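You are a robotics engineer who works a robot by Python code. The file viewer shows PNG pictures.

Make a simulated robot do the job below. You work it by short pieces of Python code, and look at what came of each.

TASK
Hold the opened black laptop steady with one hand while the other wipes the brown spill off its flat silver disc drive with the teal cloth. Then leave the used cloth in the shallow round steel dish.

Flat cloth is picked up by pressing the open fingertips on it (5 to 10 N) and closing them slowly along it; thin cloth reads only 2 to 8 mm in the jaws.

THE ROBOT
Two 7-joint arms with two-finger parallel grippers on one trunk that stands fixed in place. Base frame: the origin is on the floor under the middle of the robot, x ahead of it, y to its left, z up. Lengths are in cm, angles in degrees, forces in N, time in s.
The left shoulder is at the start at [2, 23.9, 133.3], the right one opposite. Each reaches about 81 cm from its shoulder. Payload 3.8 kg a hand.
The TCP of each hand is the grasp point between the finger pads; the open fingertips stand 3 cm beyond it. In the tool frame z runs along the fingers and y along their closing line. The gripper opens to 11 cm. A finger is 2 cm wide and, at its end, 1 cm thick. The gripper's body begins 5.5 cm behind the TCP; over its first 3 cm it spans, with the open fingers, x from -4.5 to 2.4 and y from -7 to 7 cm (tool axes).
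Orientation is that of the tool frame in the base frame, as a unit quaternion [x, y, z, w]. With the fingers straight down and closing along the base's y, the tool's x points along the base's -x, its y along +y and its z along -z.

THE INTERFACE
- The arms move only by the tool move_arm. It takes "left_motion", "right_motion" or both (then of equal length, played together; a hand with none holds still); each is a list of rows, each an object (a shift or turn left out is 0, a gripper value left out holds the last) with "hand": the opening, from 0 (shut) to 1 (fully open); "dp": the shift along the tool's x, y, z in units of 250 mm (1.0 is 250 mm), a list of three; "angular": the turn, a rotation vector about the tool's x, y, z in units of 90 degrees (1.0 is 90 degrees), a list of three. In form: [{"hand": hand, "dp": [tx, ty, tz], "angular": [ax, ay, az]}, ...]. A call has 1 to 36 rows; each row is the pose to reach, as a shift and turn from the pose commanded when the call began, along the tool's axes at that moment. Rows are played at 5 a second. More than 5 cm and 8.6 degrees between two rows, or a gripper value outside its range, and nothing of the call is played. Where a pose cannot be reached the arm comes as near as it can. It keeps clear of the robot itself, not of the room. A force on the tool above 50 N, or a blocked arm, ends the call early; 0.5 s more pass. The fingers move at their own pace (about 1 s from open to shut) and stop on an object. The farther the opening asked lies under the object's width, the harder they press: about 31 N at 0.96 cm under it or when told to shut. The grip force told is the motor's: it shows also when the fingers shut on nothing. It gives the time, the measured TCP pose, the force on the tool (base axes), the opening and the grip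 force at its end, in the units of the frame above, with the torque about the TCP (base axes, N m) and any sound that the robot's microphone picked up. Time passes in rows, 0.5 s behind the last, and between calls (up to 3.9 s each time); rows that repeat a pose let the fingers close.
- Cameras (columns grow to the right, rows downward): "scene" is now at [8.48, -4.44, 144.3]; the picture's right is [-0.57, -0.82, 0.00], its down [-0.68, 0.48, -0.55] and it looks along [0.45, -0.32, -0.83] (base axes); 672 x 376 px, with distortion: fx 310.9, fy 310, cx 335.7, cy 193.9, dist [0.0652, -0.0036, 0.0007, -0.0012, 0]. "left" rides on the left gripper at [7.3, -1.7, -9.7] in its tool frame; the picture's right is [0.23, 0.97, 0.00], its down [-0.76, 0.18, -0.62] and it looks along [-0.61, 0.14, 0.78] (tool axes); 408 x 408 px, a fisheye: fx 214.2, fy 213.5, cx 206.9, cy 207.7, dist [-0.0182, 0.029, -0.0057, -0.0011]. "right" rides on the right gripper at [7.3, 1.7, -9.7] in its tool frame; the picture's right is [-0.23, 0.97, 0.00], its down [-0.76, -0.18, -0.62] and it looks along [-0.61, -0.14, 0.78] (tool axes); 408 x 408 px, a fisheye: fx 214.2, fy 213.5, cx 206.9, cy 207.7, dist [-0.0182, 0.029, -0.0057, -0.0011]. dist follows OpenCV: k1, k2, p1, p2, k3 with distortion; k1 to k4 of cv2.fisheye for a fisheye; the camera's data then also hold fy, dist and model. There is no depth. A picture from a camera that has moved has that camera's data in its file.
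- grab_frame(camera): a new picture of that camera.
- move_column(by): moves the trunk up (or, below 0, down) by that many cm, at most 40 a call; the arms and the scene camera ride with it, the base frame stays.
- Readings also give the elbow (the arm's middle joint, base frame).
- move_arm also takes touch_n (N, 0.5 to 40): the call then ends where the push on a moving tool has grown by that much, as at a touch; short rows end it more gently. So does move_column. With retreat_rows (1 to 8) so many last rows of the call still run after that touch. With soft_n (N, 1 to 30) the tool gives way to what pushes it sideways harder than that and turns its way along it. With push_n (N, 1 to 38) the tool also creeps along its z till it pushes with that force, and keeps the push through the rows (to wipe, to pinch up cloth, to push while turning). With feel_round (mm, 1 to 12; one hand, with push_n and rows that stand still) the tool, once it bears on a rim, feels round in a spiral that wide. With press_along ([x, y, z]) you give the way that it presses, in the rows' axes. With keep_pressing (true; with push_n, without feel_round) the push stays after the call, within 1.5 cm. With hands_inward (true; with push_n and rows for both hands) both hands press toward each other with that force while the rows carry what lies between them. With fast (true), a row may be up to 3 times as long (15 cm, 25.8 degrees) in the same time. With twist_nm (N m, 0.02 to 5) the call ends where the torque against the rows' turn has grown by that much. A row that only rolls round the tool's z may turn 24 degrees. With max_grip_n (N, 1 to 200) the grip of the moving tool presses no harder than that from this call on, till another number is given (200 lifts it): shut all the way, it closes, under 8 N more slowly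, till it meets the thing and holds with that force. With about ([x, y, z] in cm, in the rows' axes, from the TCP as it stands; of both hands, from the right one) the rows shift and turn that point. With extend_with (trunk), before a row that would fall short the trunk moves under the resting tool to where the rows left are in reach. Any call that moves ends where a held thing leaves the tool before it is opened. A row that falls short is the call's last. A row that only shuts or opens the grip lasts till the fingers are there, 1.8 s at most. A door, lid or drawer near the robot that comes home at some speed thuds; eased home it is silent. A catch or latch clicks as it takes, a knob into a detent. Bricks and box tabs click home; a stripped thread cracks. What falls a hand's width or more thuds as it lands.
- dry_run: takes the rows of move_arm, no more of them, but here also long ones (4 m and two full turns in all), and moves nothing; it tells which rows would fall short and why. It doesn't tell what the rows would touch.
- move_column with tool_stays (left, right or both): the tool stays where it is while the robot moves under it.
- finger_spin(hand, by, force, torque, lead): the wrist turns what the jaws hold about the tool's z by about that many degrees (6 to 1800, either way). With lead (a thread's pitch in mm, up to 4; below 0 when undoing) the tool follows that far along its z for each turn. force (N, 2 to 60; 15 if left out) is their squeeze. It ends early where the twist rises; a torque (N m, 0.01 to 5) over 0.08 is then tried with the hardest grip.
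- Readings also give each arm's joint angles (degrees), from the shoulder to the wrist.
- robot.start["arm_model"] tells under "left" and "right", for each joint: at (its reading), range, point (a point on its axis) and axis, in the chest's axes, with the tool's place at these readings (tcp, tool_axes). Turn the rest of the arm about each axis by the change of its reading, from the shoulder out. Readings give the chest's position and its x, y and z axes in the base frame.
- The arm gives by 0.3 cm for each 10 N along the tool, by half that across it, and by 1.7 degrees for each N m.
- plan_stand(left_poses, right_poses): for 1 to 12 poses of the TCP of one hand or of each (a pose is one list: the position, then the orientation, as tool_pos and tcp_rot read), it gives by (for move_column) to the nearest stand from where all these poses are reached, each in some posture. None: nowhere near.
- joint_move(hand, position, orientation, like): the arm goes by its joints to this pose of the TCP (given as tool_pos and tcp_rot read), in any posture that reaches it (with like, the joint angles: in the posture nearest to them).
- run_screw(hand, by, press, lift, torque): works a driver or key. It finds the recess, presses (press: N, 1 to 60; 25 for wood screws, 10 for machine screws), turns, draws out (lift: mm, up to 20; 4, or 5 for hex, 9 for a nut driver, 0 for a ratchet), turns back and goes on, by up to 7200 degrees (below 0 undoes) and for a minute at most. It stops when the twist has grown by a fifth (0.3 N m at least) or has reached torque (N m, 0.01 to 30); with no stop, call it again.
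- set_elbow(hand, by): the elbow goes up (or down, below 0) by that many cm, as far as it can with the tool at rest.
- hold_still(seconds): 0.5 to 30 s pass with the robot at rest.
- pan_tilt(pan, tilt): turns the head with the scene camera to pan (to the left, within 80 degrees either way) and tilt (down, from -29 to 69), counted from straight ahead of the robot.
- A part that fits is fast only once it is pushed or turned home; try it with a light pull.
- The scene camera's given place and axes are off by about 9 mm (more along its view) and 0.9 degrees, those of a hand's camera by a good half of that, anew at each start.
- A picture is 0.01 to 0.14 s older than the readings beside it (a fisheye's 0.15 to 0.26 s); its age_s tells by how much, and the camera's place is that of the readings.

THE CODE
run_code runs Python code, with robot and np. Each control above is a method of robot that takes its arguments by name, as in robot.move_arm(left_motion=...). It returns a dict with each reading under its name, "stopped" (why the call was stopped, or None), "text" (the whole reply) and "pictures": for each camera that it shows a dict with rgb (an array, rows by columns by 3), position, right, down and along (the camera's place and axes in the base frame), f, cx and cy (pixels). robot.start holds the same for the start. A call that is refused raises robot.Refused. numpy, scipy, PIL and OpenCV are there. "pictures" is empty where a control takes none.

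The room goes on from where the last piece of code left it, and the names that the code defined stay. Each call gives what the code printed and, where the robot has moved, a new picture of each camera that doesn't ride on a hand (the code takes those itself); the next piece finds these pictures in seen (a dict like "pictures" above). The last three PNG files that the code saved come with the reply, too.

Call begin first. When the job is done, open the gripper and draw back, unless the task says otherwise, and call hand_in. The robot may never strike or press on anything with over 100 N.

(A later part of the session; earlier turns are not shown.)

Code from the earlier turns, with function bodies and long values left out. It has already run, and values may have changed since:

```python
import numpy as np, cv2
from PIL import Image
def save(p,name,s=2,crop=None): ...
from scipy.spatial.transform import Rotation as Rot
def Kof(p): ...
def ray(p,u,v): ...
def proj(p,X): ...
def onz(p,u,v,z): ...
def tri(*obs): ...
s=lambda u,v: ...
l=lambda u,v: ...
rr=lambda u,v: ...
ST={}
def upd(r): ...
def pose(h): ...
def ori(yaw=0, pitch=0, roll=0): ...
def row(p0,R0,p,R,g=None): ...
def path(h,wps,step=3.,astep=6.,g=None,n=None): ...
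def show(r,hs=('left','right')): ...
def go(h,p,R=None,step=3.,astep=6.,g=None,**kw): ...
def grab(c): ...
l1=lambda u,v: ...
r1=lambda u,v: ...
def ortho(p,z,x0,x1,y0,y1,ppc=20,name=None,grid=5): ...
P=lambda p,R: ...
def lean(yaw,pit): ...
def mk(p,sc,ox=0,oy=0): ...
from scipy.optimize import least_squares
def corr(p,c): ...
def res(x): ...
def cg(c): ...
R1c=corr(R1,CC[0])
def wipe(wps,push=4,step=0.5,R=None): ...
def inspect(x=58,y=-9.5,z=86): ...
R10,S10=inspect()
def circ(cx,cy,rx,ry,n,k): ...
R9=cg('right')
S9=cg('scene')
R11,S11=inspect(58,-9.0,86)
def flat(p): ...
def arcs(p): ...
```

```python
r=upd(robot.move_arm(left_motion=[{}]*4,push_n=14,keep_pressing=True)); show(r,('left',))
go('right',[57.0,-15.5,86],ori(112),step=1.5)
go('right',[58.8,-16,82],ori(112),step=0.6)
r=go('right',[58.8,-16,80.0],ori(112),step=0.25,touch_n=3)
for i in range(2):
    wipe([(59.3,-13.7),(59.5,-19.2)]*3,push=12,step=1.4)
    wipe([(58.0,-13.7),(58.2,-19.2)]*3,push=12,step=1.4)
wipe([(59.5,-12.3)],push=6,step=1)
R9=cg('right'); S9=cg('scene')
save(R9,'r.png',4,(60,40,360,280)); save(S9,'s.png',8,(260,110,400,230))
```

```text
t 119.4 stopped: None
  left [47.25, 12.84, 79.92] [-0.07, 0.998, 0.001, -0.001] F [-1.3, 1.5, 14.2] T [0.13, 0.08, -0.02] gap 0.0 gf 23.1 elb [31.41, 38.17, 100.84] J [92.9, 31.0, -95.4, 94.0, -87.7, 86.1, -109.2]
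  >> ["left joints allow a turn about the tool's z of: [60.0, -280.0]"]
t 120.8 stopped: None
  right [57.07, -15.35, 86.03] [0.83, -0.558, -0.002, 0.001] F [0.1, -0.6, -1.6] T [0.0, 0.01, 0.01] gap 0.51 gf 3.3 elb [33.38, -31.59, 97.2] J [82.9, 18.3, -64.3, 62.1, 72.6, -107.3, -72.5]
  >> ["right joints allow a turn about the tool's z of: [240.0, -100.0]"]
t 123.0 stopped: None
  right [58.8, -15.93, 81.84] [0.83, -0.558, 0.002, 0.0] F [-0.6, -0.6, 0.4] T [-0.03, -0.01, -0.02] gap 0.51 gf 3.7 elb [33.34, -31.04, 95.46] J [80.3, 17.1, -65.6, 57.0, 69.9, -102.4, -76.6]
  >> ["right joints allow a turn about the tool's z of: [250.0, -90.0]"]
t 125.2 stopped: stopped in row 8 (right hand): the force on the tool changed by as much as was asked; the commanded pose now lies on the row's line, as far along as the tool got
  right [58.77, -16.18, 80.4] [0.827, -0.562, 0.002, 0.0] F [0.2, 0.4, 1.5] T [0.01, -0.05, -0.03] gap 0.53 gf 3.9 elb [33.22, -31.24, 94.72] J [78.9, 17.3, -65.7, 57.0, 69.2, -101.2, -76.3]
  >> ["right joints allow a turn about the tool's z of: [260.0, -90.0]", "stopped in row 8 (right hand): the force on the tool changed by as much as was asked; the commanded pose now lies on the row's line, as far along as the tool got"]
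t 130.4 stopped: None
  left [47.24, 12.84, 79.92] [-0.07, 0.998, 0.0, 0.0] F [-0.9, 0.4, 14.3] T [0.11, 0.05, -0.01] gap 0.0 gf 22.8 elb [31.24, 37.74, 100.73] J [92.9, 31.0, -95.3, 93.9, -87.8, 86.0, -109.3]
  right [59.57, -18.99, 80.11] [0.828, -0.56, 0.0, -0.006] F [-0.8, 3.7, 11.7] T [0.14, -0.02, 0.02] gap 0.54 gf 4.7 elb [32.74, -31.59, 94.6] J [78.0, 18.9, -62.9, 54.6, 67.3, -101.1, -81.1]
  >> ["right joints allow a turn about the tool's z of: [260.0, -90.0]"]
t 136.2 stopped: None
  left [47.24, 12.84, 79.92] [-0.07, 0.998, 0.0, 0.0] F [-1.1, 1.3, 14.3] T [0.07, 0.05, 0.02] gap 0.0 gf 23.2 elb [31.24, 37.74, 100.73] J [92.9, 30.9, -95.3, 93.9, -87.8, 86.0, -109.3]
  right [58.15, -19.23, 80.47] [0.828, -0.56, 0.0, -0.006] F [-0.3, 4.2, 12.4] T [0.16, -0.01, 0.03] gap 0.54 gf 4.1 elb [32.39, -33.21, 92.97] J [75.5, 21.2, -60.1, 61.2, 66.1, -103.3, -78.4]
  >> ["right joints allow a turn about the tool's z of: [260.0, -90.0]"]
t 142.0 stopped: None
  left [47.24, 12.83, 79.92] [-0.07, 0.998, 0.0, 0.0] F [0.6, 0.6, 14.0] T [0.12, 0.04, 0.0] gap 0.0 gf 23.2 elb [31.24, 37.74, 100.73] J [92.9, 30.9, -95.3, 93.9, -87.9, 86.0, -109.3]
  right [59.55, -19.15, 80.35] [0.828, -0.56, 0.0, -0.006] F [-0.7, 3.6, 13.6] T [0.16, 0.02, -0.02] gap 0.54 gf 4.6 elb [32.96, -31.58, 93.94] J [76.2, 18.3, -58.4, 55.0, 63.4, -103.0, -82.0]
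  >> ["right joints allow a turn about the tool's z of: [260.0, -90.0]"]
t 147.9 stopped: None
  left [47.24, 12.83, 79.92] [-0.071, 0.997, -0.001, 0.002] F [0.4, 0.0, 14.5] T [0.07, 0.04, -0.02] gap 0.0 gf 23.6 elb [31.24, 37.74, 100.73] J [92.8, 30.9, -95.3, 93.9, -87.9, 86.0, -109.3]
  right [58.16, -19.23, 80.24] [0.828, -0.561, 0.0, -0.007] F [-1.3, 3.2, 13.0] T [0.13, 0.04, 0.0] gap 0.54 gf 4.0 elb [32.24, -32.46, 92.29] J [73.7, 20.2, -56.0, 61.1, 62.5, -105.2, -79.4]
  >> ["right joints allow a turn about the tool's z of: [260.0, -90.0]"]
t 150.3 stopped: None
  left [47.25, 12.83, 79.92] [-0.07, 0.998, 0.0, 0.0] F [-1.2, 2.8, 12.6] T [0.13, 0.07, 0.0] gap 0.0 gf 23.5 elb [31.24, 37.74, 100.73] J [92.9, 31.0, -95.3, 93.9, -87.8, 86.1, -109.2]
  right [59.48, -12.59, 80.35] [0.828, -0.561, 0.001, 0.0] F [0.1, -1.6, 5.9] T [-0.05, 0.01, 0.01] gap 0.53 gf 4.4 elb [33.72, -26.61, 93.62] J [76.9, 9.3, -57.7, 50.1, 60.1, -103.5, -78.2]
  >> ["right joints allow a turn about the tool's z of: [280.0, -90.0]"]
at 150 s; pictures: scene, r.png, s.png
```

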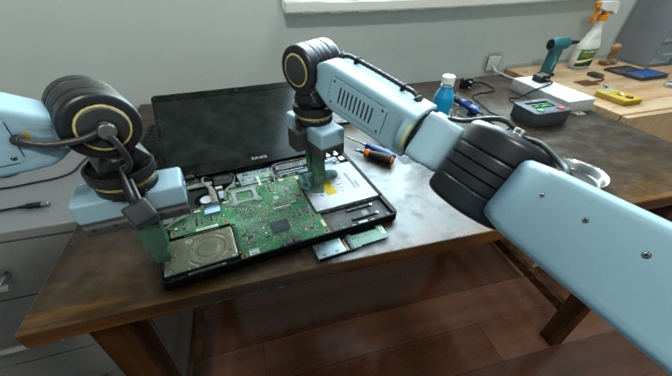

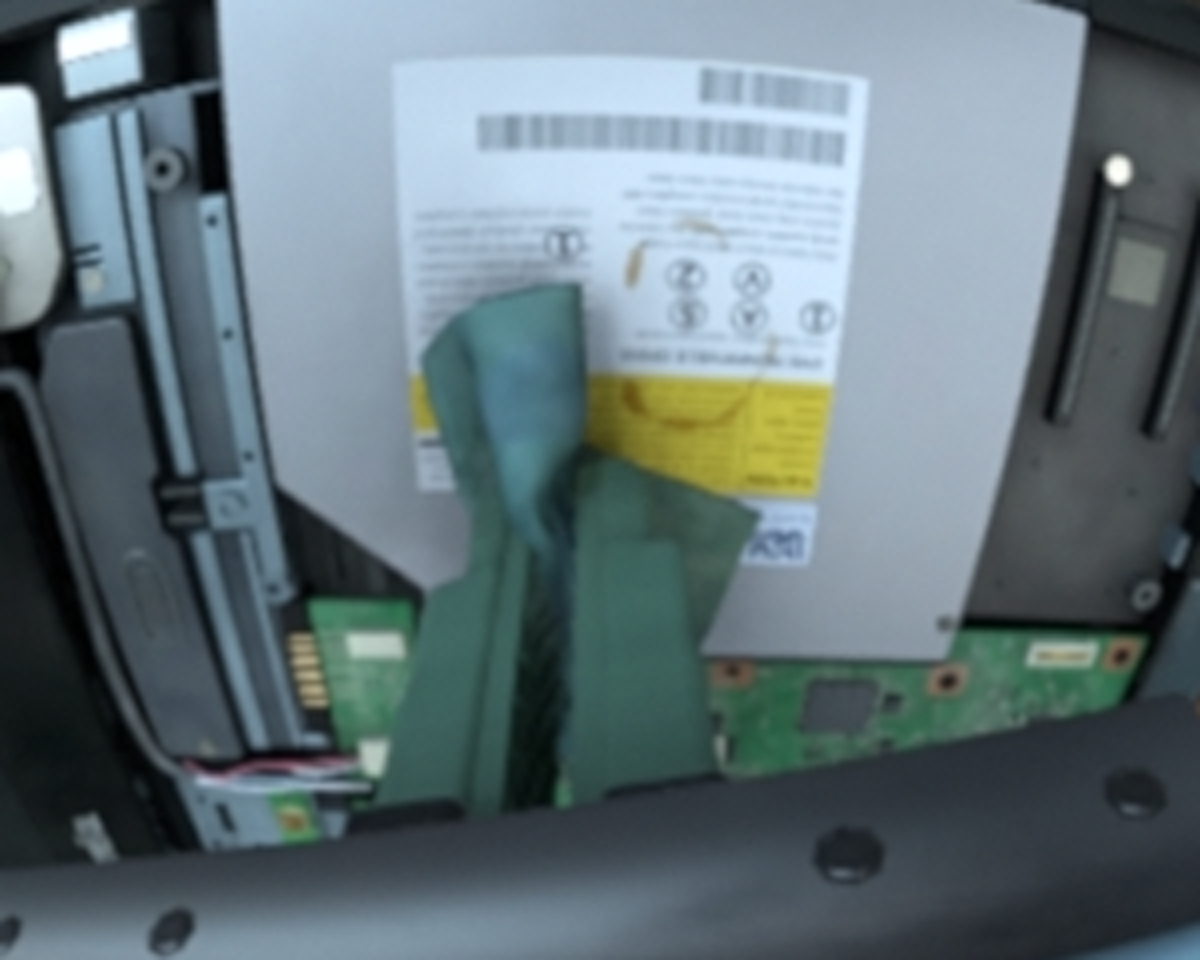

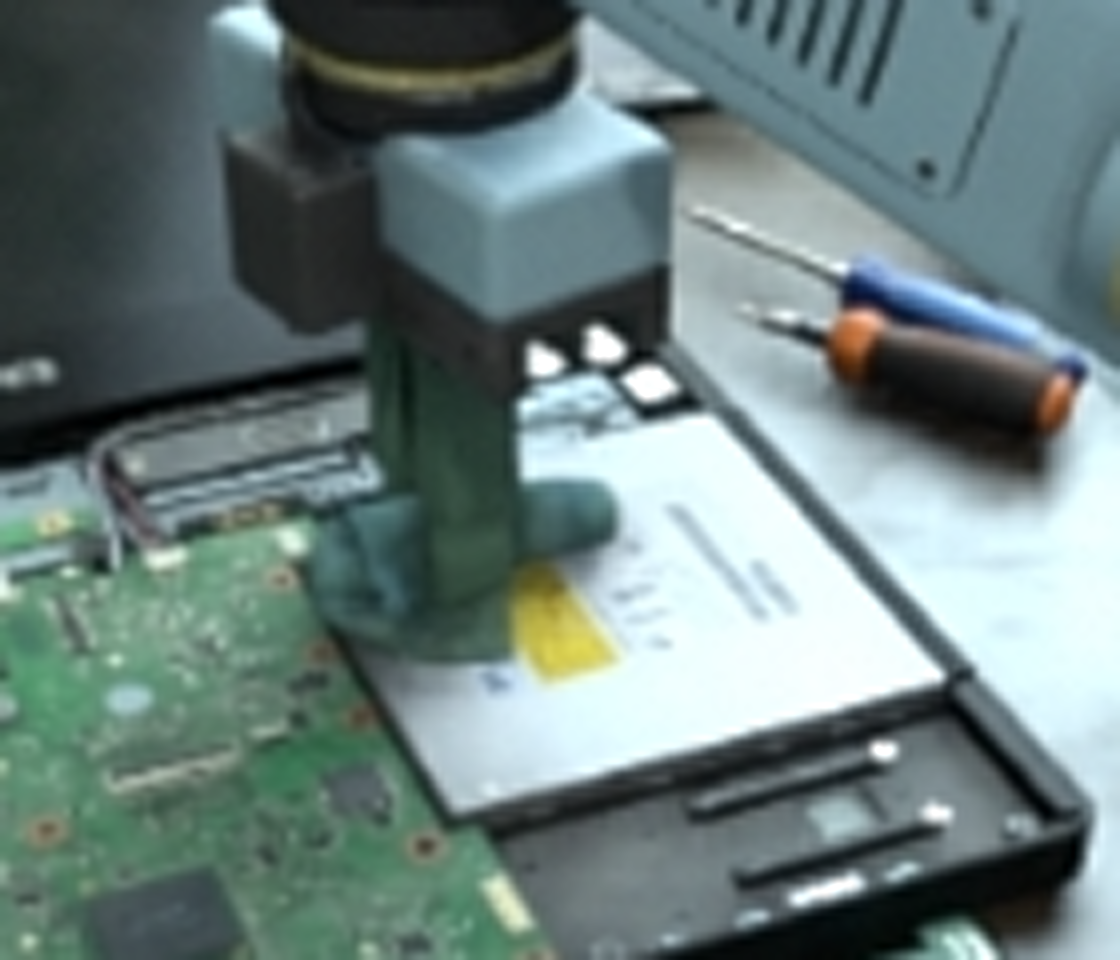

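```python
R12,S12=inspect(58,-9.5,87)
print(arcs(R10),arcs(R11),arcs(R12))
Image.fromarray(np.hstack([flat(R11),flat(R12)])).save('s.png')
# yellow-blue enhanced map over the whole drive
def flat2(p):
    xs=np.arange(68,49,-1/45); ys=np.arange(-7,-25,-1/45); X,Y=np.meshgrid(xs,ys,indexing='ij')
    uv=proj(p,np.stack([X.ravel(),Y.ravel(),np.full(X.size,77.)],1)).reshape(*X.shape,2).astype(np.float32)
    f=cv2.remap(cv2.GaussianBlur(p['rgb'].astype(np.float32),(0,0),.8),uv[...,0],uv[...,1],cv2.INTER_CUBIC)
    q=np.log((f[...,0]+5)/(f[...,2]+5)); m=np.median(q[150:700,250:650]); return np.clip(128-(q-m)*900,0,255).astype(np.uint8)
Image.fromarray(np.hstack([flat2(R10),flat2(R12)])).save('l.png')
```

```text
t 151.8 stopped: None
  right [59.34, -12.59, 86.7] [0.828, -0.561, 0.0, -0.002] F [-0.7, -0.2, -0.2] T [0.02, 0.0, -0.01] gap 0.53 gf 3.8 elb [33.91, -25.9, 97.27] J [82.8, 8.5, -55.6, 49.1, 61.6, -109.3, -78.2]
  >> ["right joints allow a turn about the tool's z of: [250.0, -90.0]"]
t 153.0 stopped: None
  right [57.95, -9.4, 86.96] [0.83, -0.558, 0.0, -0.001] F [0.4, 0.1, 0.0] T [0.02, 0.0, 0.02] gap 0.53 gf 4.0 elb [34.43, -25.28, 97.22] J [81.9, 6.8, -56.7, 52.9, 62.7, -109.7, -73.4]
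  >> ["right joints allow a turn about the tool's z of: [250.0, -100.0]"]
t 153.0 stopped: None
  left [47.25, 12.82, 79.92] [-0.07, 0.998, 0.0, 0.0] F [-2.6, 2.8, 14.0] T [0.14, 0.07, 0.04] gap 0.0 gf 22.7 elb [30.93, 38.04, 100.8] J [92.4, 30.9, -95.6, 93.9, -88.2, 85.7, -109.2]
  >> ["right joints allow a turn about the tool's z of: [250.0, -100.0]"]
(np.float64(0.834), np.float64(0.888)) (np.float64(0.848), np.float64(0.895)) (np.float64(0.867), np.float64(0.895))
code27:10: RuntimeWarning: invalid value encountered in log
  q=np.log((f[...,0]+5)/(f[...,2]+5)); m=np.median(q[150:700,250:650]); return np.clip(128-(q-m)*900,0,255).astype(np.uint8)
code27:10: RuntimeWarning: invalid value encountered in cast
  q=np.log((f[...,0]+5)/(f[...,2]+5)); m=np.median(q[150:700,250:650]); return np.clip(128-(q-m)*900,0,255).astype(np.uint8)
at 153 s; pictures: scene, r.png, s.png, l.png
```

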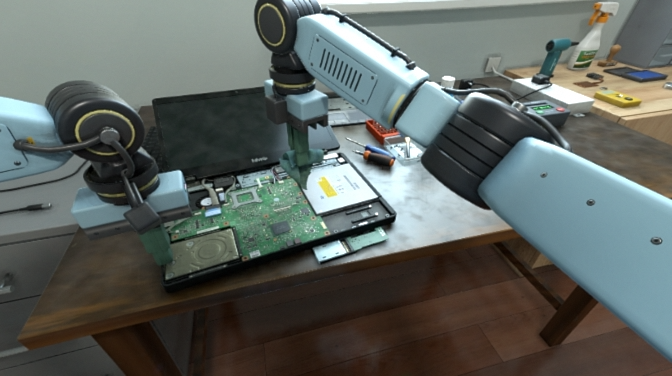

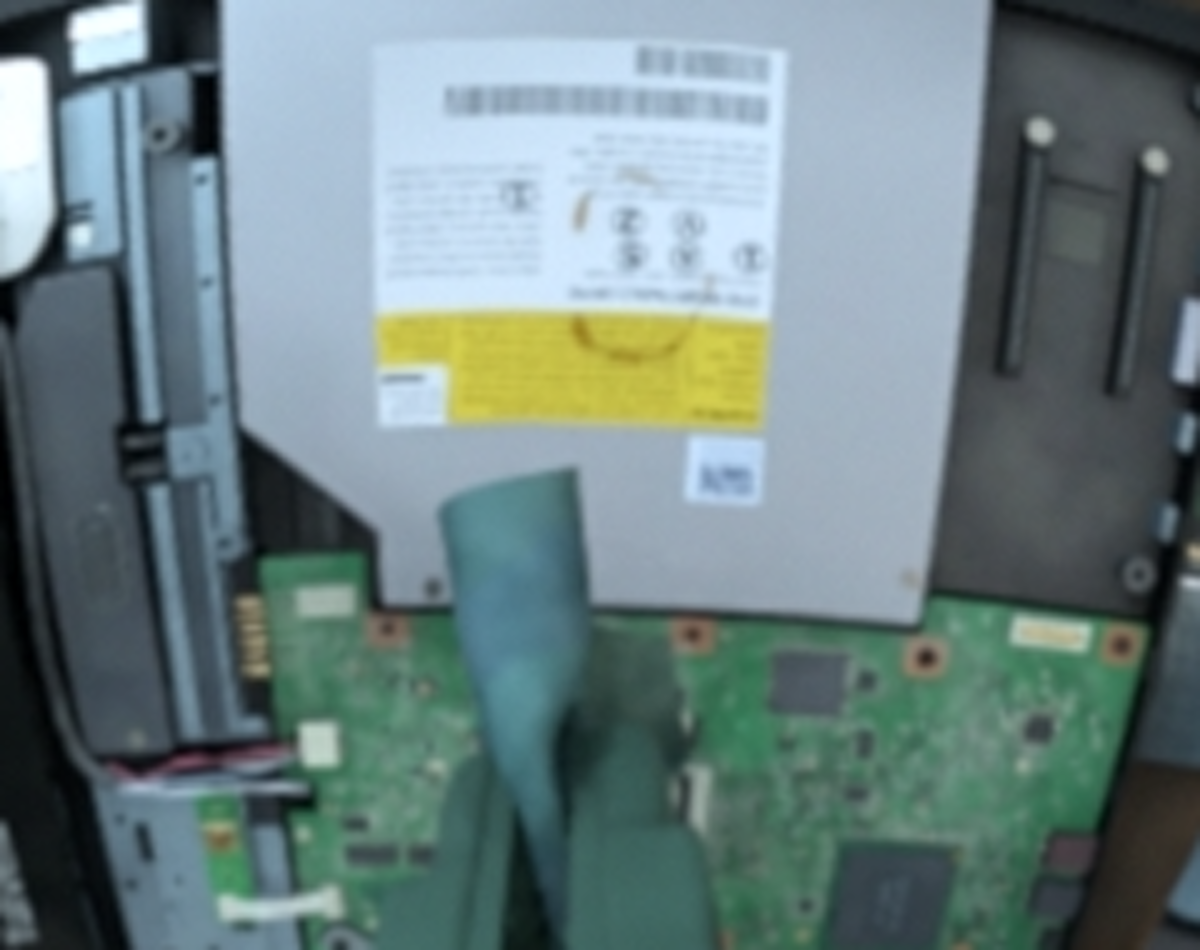

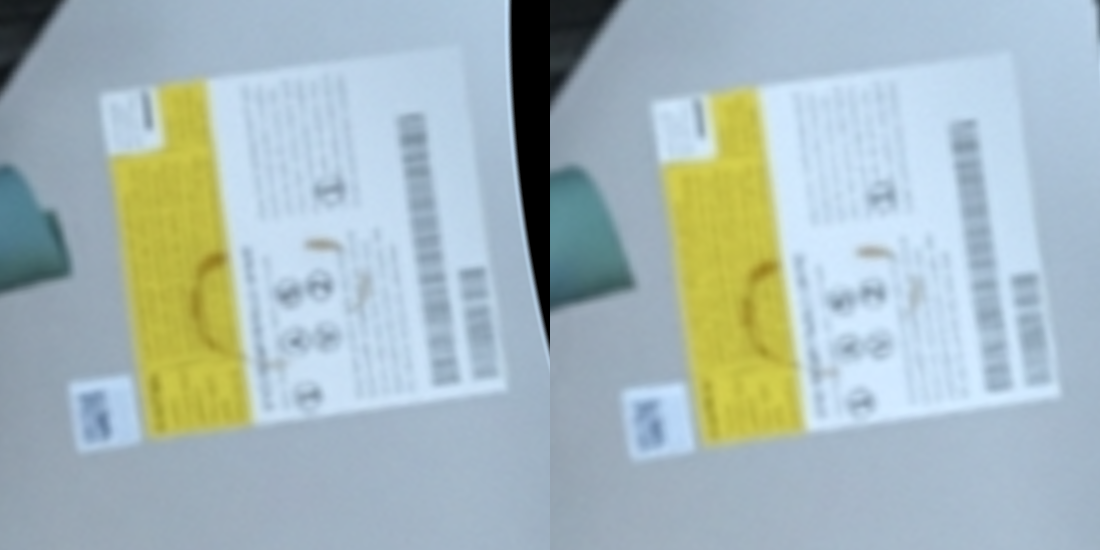

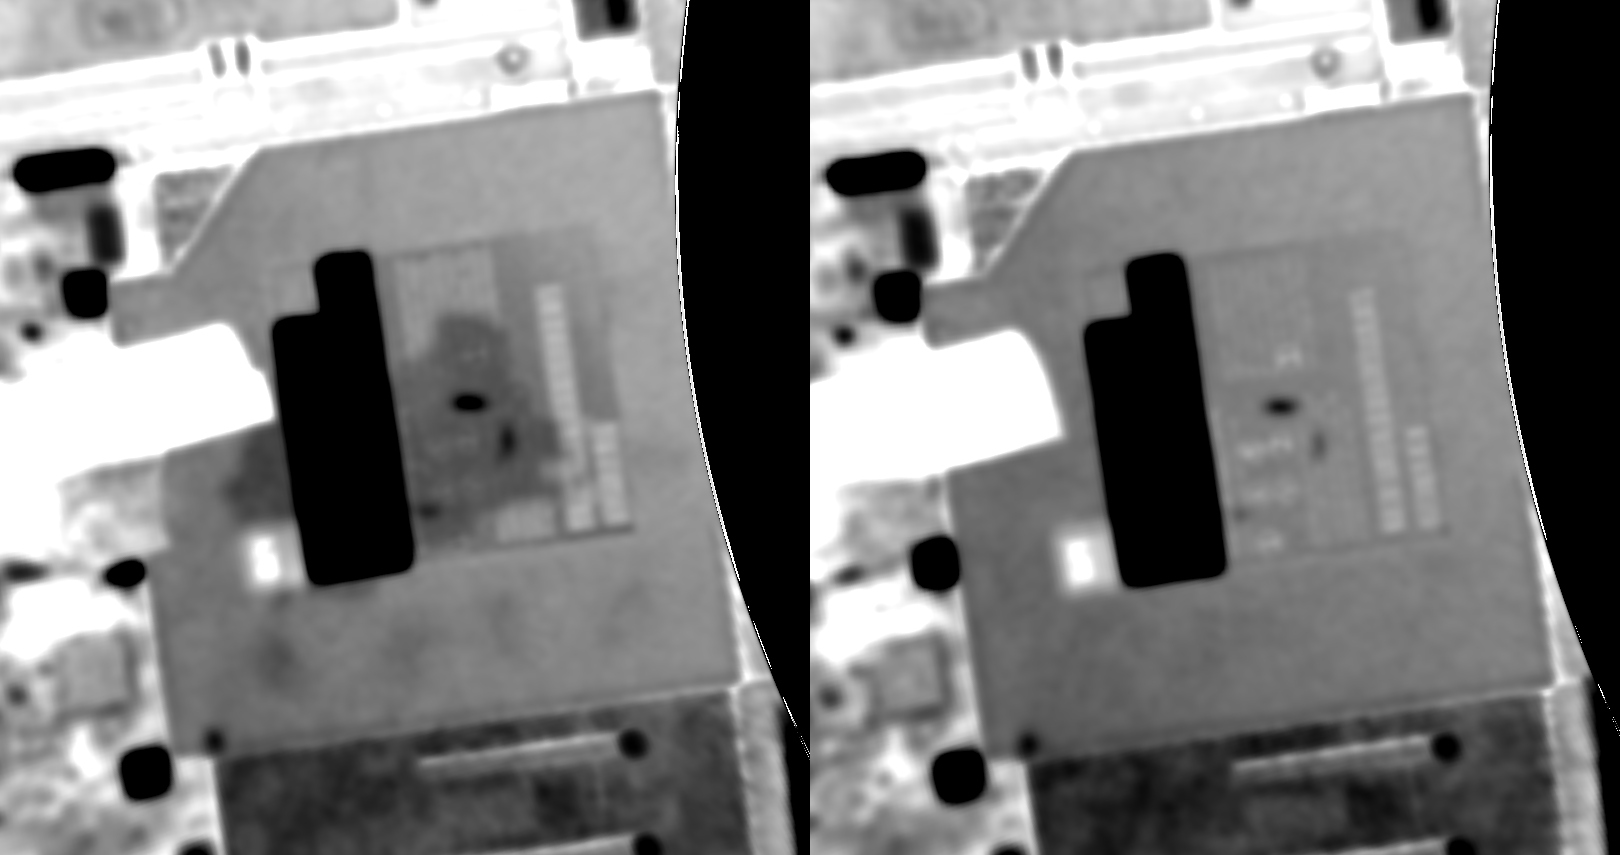

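```python
def strength(p,dx=0):
    f=flat(p).astype(float)
    def reg(x0,x1,y0,y1): return f[int((64-x1-dx)*50):int((64-x0-dx)*50),int((-11-y1)*50):int((-11-y0)*50)]
    def ab(a): a=np.log(a); return (np.percentile(a,75)-a).sum()/2500
    a=ab(reg(58.75,59.45,-17.95,-16.9)[...,2]); b=ab(reg(56.8,59.2,-15.3,-14.5)[...,1]); ref=ab(reg(59,61,-19.9,-18.7)[...,2])
    return np.round([a/ref,b/ref,ref],3)
print(strength(R10),strength(R11),strength(R12,-0.12))
go('right',[57.85,-8.95,85.95],ori(112))
for i in range(3):
    robot.hold_still(seconds=0.5); Rx=cg('right'); print(strength(Rx))
Image.fromarray(np.hstack([flat(R11),flat(Rx)])).resize((1650,825)).save('s.png')
```

```text
[0.287 0.469 0.228] [0.218 0.406 0.271] [0.203 0.384 0.275]
t 153.9 stopped: None
  right [58.03, -9.08, 85.98] [0.83, -0.558, 0.0, -0.002] F [-0.6, -0.1, 0.2] T [0.01, 0.02, -0.03] gap 0.53 gf 3.9 elb [34.06, -24.77, 96.49] J [81.1, 6.3, -57.0, 52.4, 62.3, -108.7, -73.4]
  >> ["right joints allow a turn about the tool's z of: [250.0, -100.0]"]
[0.207 0.325 0.268]
[0.207 0.363 0.271]
[0.199 0.348 0.274]
at 156 s; pictures: scene, s.png
```

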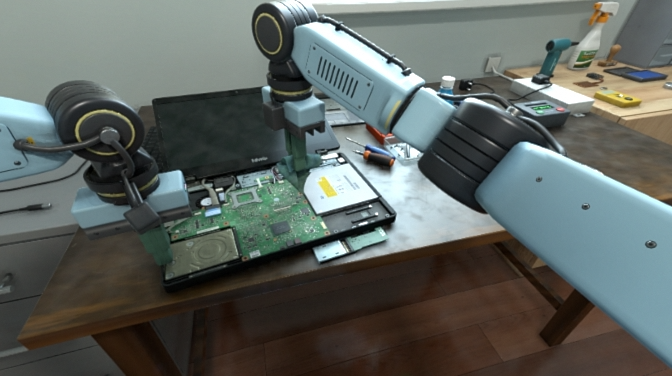

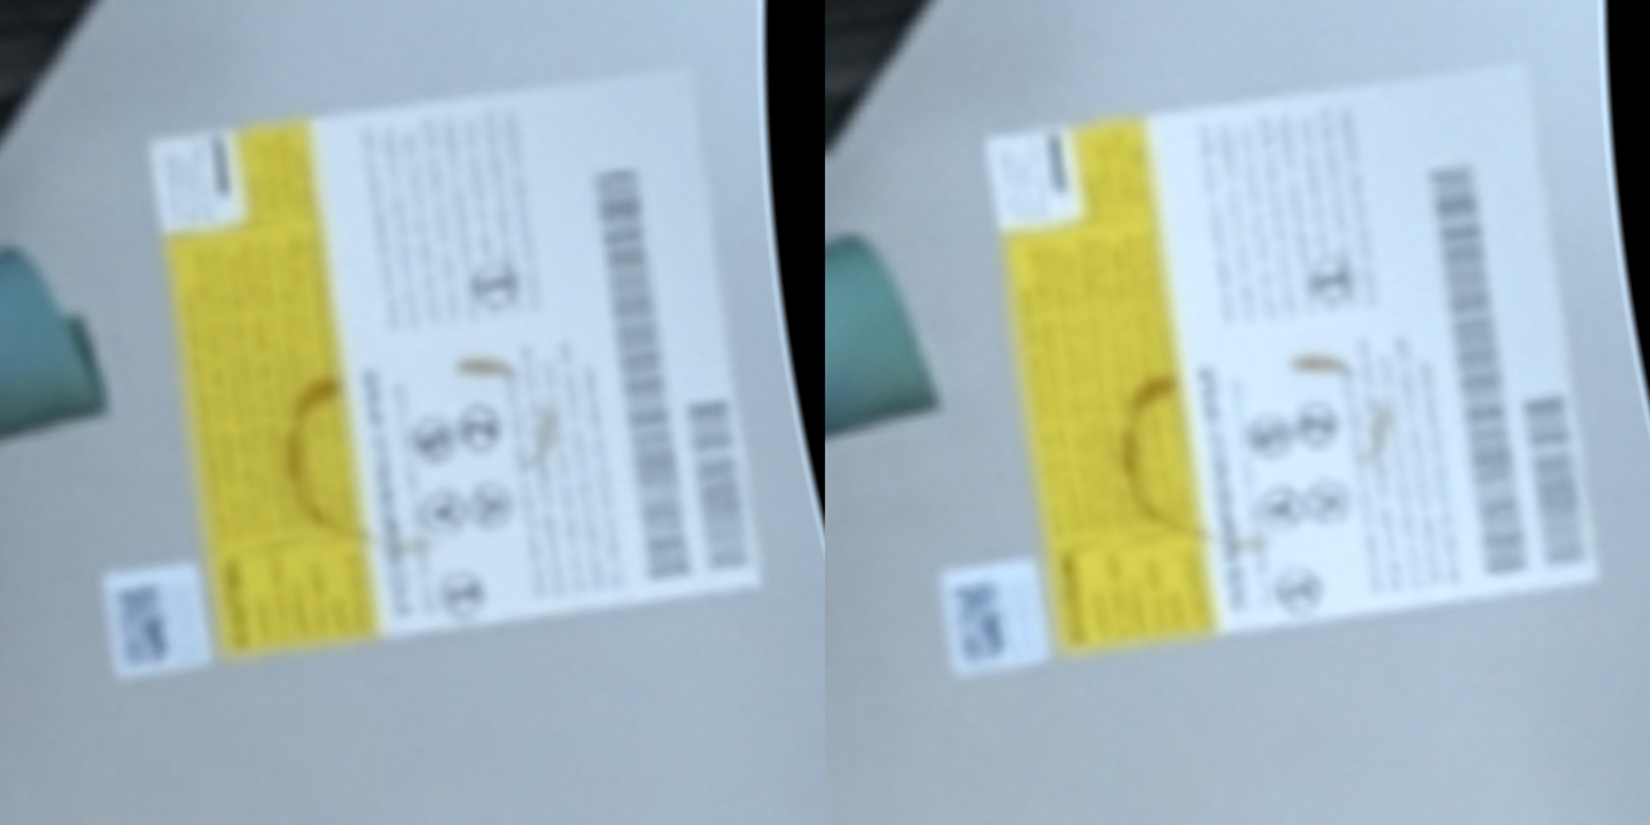

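```python
A=flat(R11).astype(np.float32); outs=[]
Bs=[flat(cg('right')).astype(np.float32)]
for i in range(2):
    robot.hold_still(seconds=0.5); Bs.append(flat(cg('right')).astype(np.float32))
B=np.mean(Bs,0)
ga=cv2.cvtColor(A,cv2.COLOR_RGB2GRAY)[40:460,90:490]; gb=cv2.cvtColor(B,cv2.COLOR_RGB2GRAY)[40:460,90:490]
W=np.eye(2,3,dtype=np.float32); cc,W=cv2.findTransformECC(ga,gb,W,cv2.MOTION_AFFINE,(3,200,1e-6),None,5)
A=A[40:460,90:490]; B=cv2.warpAffine(B[40:460,90:490],W,(400,420),flags=cv2.INTER_LINEAR|cv2.WARP_INVERSE_MAP,borderMode=cv2.BORDER_REPLICATE)
for c in range(3):
    k=np.polyfit(B[...,c].ravel(),A[...,c].ravel(),2); B[...,c]=np.polyval(k,B[...,c])
D=cv2.GaussianBlur(B-A,(0,0),4)
Image.fromarray(np.hstack([A,B,128+6*D]).clip(0,255).astype(np.uint8)).resize((1680,588)).save('s.png')
```

```text
code29:12: RankWarning: Polyfit may be poorly conditioned
  k=np.polyfit(B[...,c].ravel(),A[...,c].ravel(),2); B[...,c]=np.polyval(k,B[...,c])
code29:12: RankWarning: Polyfit may be poorly conditioned
  k=np.polyfit(B[...,c].ravel(),A[...,c].ravel(),2); B[...,c]=np.polyval(k,B[...,c])
code29:12: RankWarning: Polyfit may be poorly conditioned
  k=np.polyfit(B[...,c].ravel(),A[...,c].ravel(),2); B[...,c]=np.polyval(k,B[...,c])
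at 157 s; pictures: scene, s.png
```

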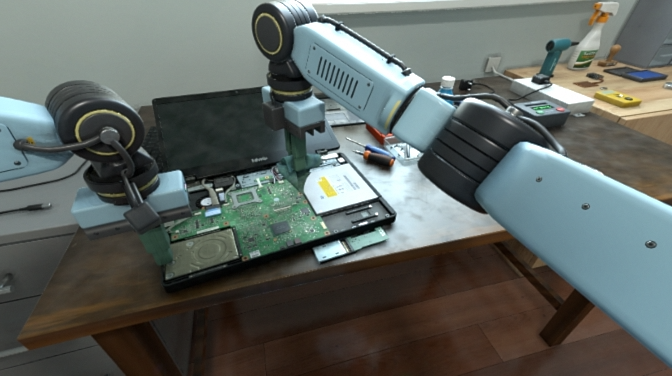

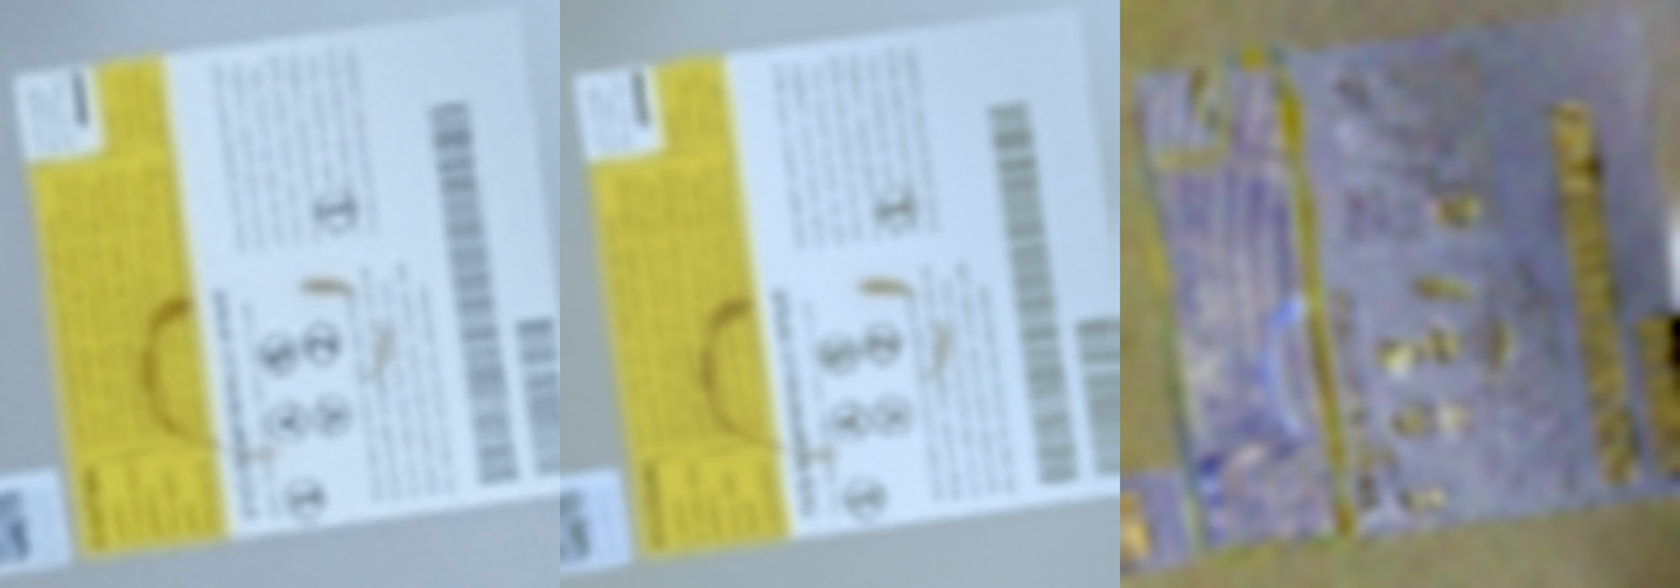

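```python
rows=path('right',[([57,-15,88],ori(112)),([49,-52,88],ori(100))],step=2)
print(robot.dry_run(right_motion=rows)['text'])
r=upd(robot.move_arm(right_motion=rows)); show(r)
R13=cg('right'); S13=cg('scene')
save(R13,'r.png',3,(0,0,408,300)); save(S13,'s.png',4,(400,40,672,260))
```

```text
every row is in reach
t 161.6 stopped: None
  left [47.26, 12.82, 79.92] [-0.07, 0.998, 0.0, 0.0] F [-2.2, 2.9, 14.8] T [0.15, 0.09, -0.01] gap 0.0 gf 23.5 elb [31.07, 37.63, 101.22] J [91.2, 30.9, -95.6, 93.8, -89.2, 85.0, -109.2]
  right [49.07, -51.87, 88.24] [0.765, -0.644, -0.001, 0.004] F [-0.6, 1.0, -0.7] T [0.01, -0.04, 0.01] gap 0.49 gf 3.6 elb [20.14, -50.81, 100.13] J [82.7, 60.6, -65.5, 66.2, 78.8, -105.6, -96.5]
  >> ["right joints allow a turn about the tool's z of: [270.0, -70.0]"]
at 162 s; pictures: scene, r.png, s.png
```

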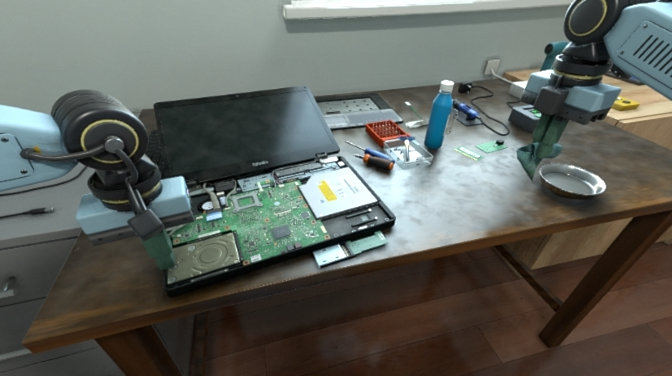

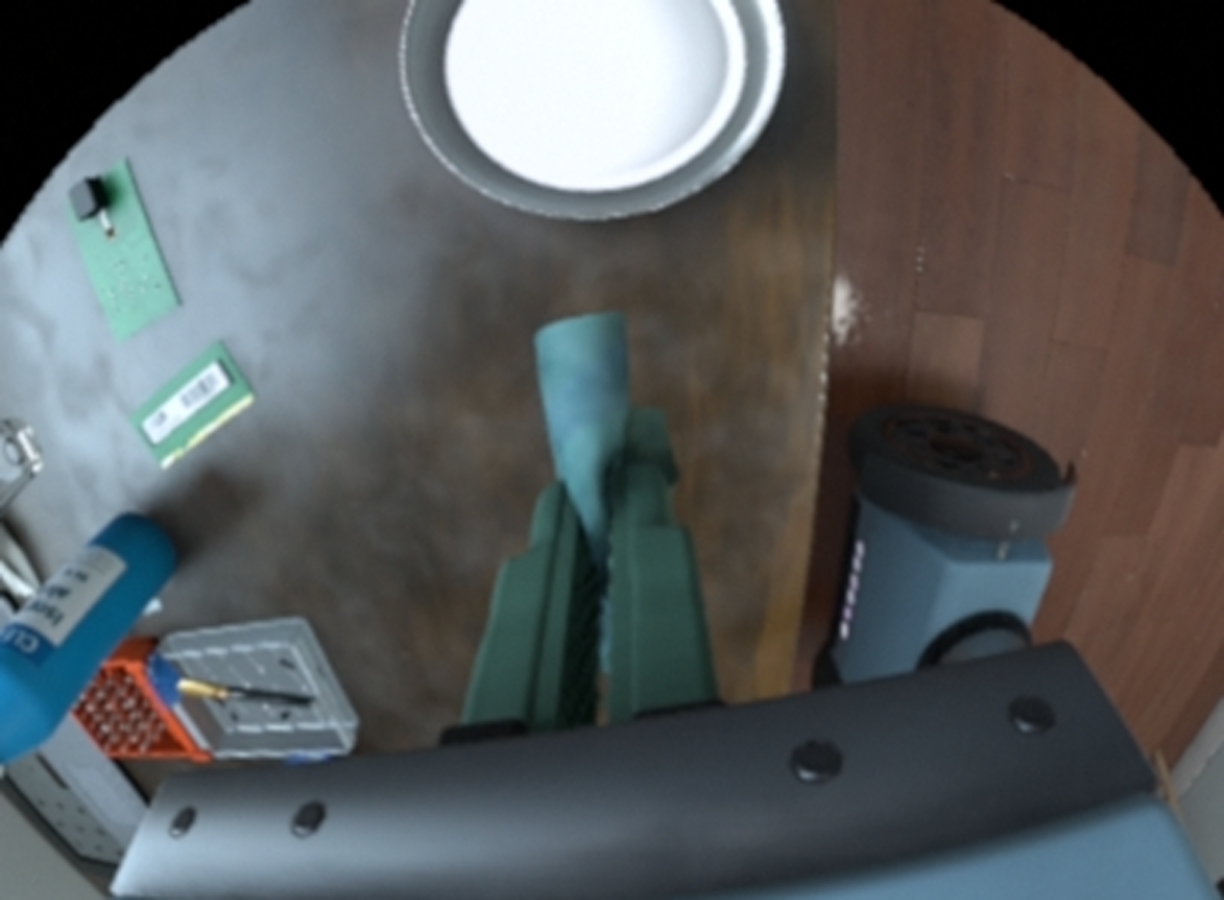

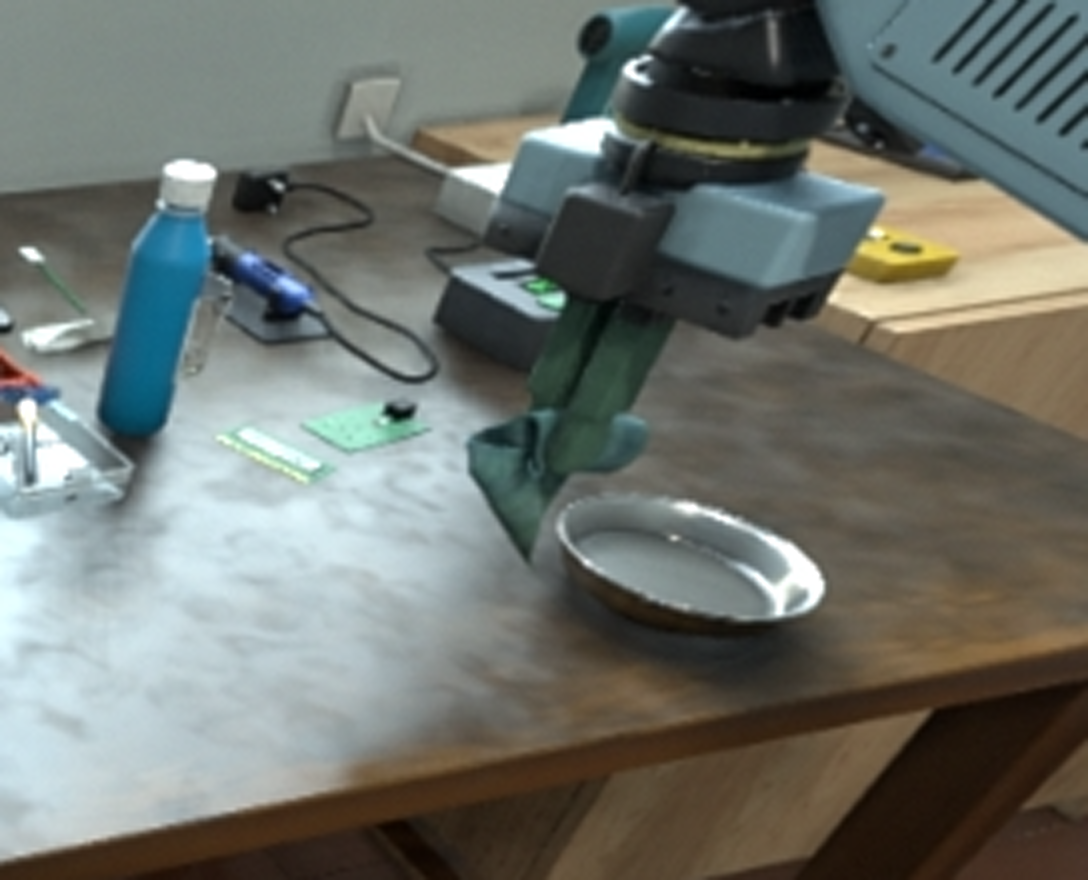

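```python
r13=mk(R13,3); s13=mk(S13,4,400,40); r1c=mk(R1c,3)
rim=[r13(404,50),r13(415,125),r13(470,187),r13(590,217),r13(700,188),r13(765,115),r13(782,40),
     s13(557,525),s13(575,503),s13(630,495),s13(720,510),s13(800,553),s13(824,590),s13(780,618),s13(700,612),s13(600,572),
     r1c(62,430),r1c(100,382),r1c(150,410),r1c(176,470),r1c(135,521),r1c(85,495)]
f=lambda x:[np.linalg.norm(onz(p,u,v,x[2])[:2]-x[:2])-x[3] for p,u,v in rim]
so=least_squares(f,[48,-63,77.5,6]); print(so.x.round(2),so.fun.round(2))
p0,_=pose('left')
go('left',[p0[0],p0[1],84],ori(8),step=0.8)
go('left',[40,20,94],ori(0),step=2.5)
```

```text
[ 48.88 -63.75  77.9    5.55] [-0.09  0.04  0.04 -0.08  0.02 -0.02  0.08  0.12 -0.02 -0.12  0.09 -0.1
 -0.05 -0.02 -0.   -0.05  0.04  0.01 -0.09  0.13 -0.08  0.13]
t 163.4 stopped: None
  left [47.38, 12.88, 83.39] [-0.069, 0.998, -0.001, -0.001] F [-0.7, 0.3, -0.6] T [0.02, -0.03, -0.03] gap 0.0 gf 23.3 elb [30.86, 37.92, 102.95] J [94.2, 31.0, -93.6, 93.8, -86.4, 88.4, -109.4]
  >> ["left joints allow a turn about the tool's z of: [60.0, -280.0]"]
t 165.1 stopped: None
  left [40.01, 19.93, 94.01] [-0.001, 1.0, 0.004, -0.001] F [-0.2, 0.5, -0.9] T [-0.03, 0.01, 0.04] gap 0.0 gf 22.5 elb [25.44, 45.35, 107.22] J [104.2, 46.6, -86.0, 111.2, -75.7, 100.1, -113.8]
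  >> ["left joints allow a turn about the tool's z of: [60.0, -290.0]"]
at 165 s; pictures: scene
```

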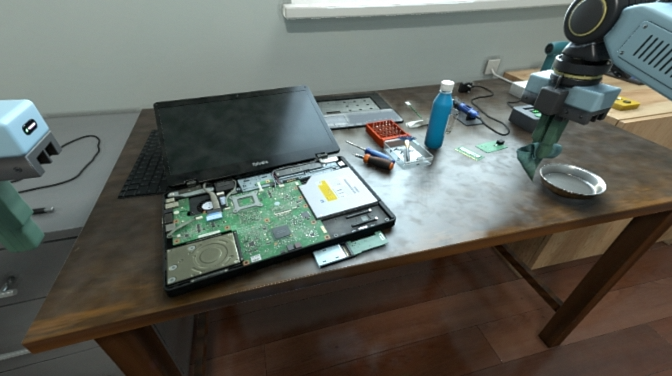

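```python
u=np.array([0.76,-0.65,0]); ax=np.cross([0,0,-1],u); ax/=np.linalg.norm(ax)
def out(deg,yaw): return Rot.from_rotvec(ax*np.radians(deg))*ori(yaw)
print(out(10,110).apply([0,0,1]))
def tcp_for_tip(tip,R): return np.array(tip)-3*R.apply([0,0,1])
for d in (0,5,8,12):
    R=out(d,115)
    print(d,robot.dry_run(right_motion=path('right',[(tcp_for_tip([49.0,-63.5,85],R),R),(tcp_for_tip([49.0,-63.5,76.3],R),R)],step=2))['text'])
```

```text
[ 0.13196602 -0.11286567 -0.98480775]
0 every row is in reach
5 every row is in reach
8 every row is in reach
12 every row is in reach
at 165 s; pictures: scene
```

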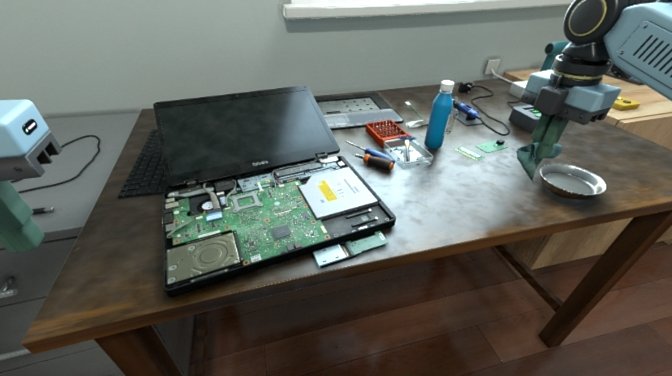

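```python
RD=out(7,110)
go('right',tcp_for_tip([49.1,-63.6,85],RD),RD,step=1.5)
go('right',tcp_for_tip([49.1,-63.6,82],RD),RD,step=0.8)
r=upd(robot.pan_tilt(pan=-45,tilt=35))
R14=cg('right'); S14=cg('scene')
save(R14,'r.png',4,(60,20,360,260))
c=proj(S14,[48.9,-63.75,80])[0].astype(int); save(S14,'s.png',9,(c[0]-60,c[1]-55,c[0]+60,c[1]+45))
```

```text
t 168.0 stopped: None
  right [48.68, -63.33, 88.11] [0.818, -0.572, 0.062, 0.008] F [0.4, 0.2, 0.2] T [-0.01, 0.0, 0.02] gap 0.49 gf 3.9 elb [19.75, -51.17, 100.72] J [85.1, 61.5, -65.1, 47.6, 71.0, -97.1, -126.9]
  >> ["right joints allow a turn about the tool's z of: [300.0, -40.0]"]
t 169.4 stopped: None
  right [48.84, -63.37, 84.97] [0.817, -0.573, 0.06, 0.003] F [-0.4, -0.1, 0.4] T [0.0, 0.01, 0.03] gap 0.49 gf 3.5 elb [19.73, -50.94, 99.33] J [80.7, 61.8, -64.5, 48.0, 72.5, -93.4, -126.4]
  >> ["right joints allow a turn about the tool's z of: [300.0, -40.0]"]
at 171 s; pictures: scene, r.png, s.png
```

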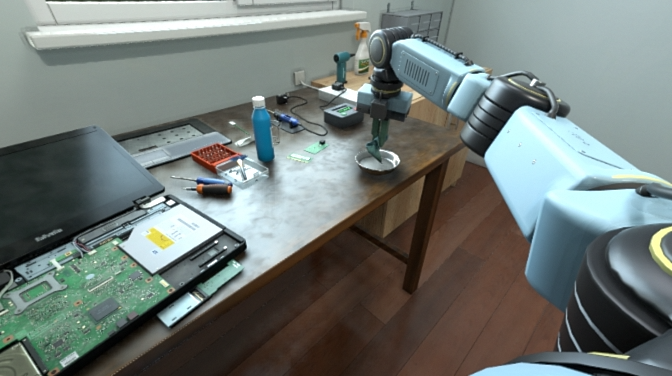

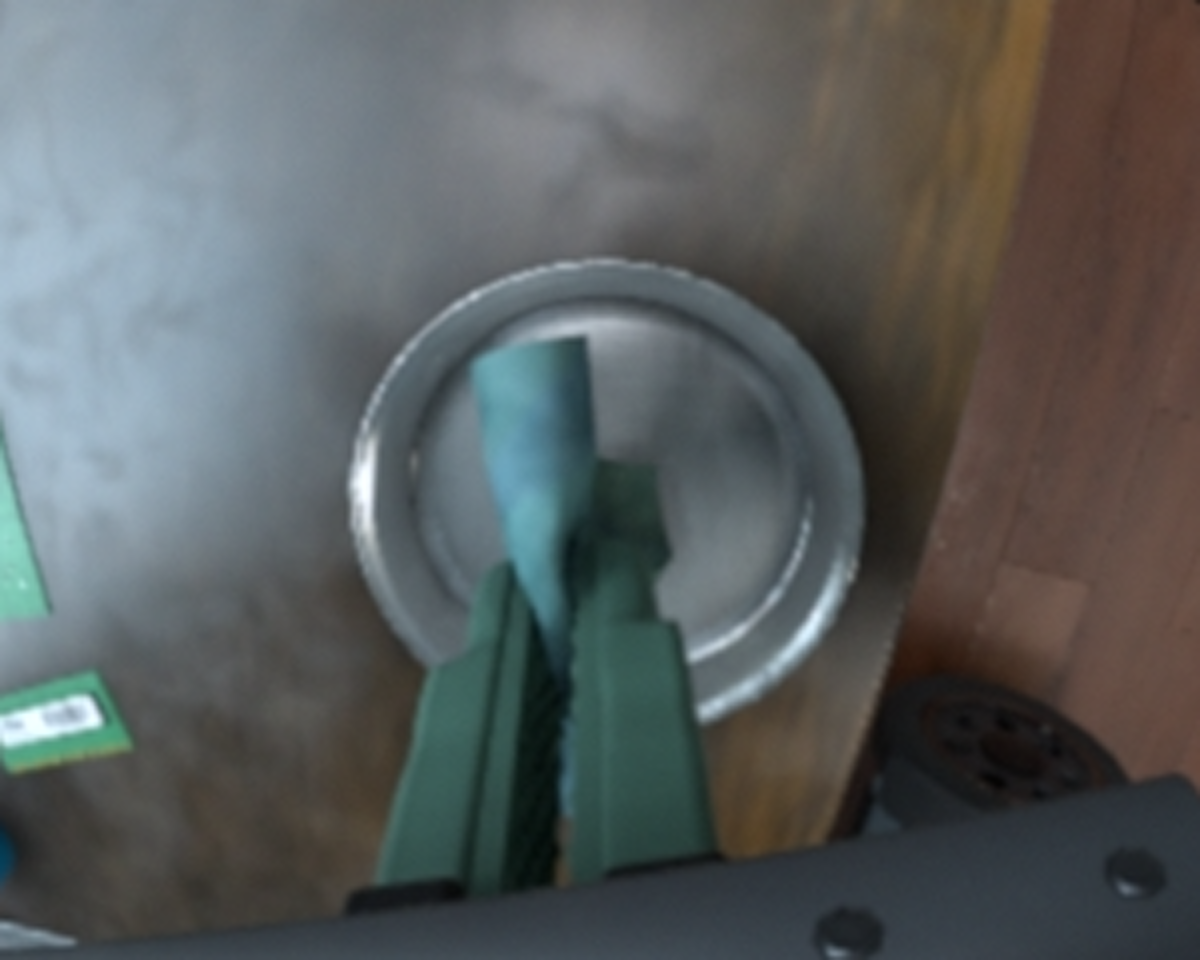

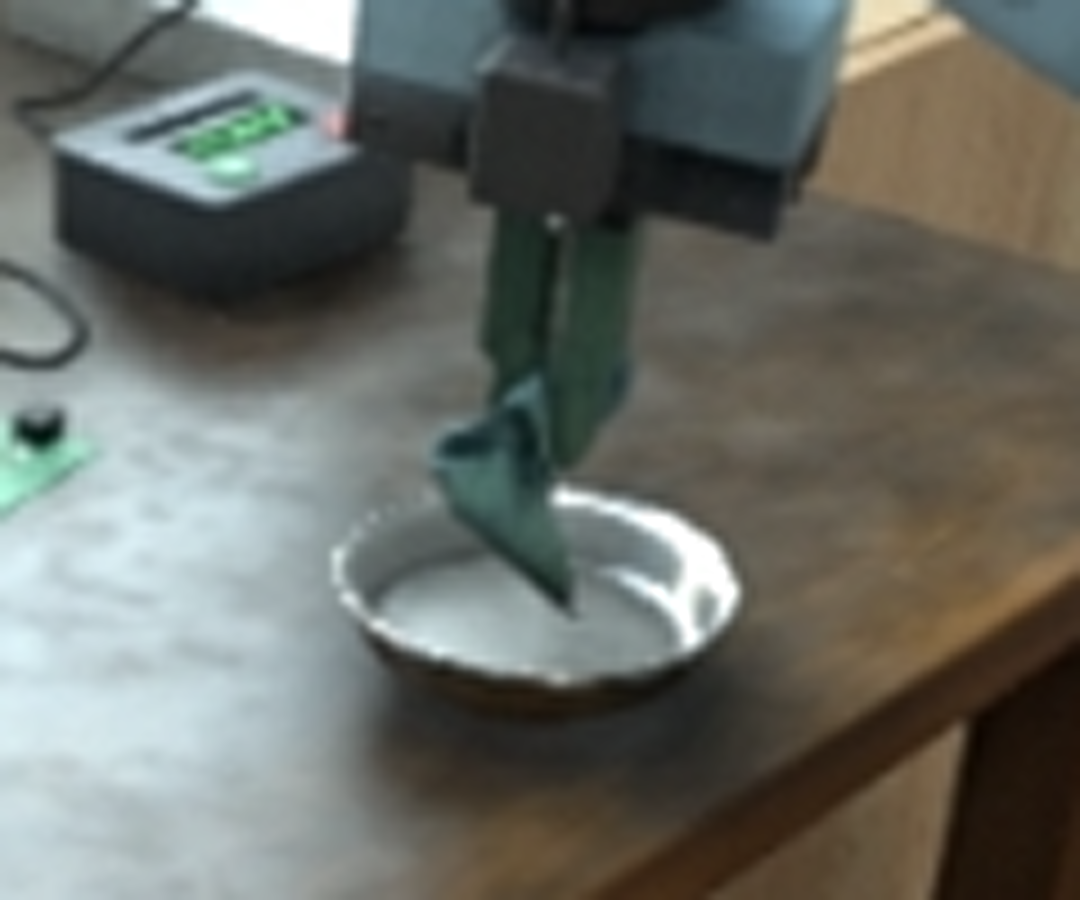

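```python
r14=mk(R14,4,60,20)
pp=np.array([onz(*r14(u,v),77.8)[:2] for u,v in [(350,490),(400,355),(600,260),(780,330),(862,500),(820,635),(710,720),(415,650)]])
print(least_squares(lambda x:np.linalg.norm(pp-x[:2],axis=1)-x[2],[49,-64,5.5]).x)
r=go('right',tcp_for_tip([48.9,-63.7,76.3],RD),RD,step=0.35,touch_n=3)
R15=cg('right'); S15=cg('scene')
save(R15,'r.png',4,(60,20,360,260)); save(S15,'s.png',9,(c[0]-60,c[1]-55,c[0]+60,c[1]+45))
```

```text
[ 48.83647965 -63.6268356    5.59723437]
t 174.8 stopped: stopped in row 17 (right hand): the force on the tool changed by as much as was asked; the commanded pose now lies on the row's line, as far along as the tool got
  right [48.57, -63.48, 79.97] [0.818, -0.572, 0.06, 0.005] F [0.3, -0.2, 1.9] T [0.04, -0.03, 0.0] gap 0.51 gf 3.5 elb [19.09, -50.86, 97.33] J [73.8, 62.3, -63.8, 48.7, 73.9, -87.4, -125.8]
  >> ["right joints allow a turn about the tool's z of: [300.0, -40.0]", "stopped in row 17 (right hand): the force on the tool changed by as much as was asked; the commanded pose now lies on the row's line, as far along as the tool got"]
at 175 s; pictures: scene, r.png, s.png
```

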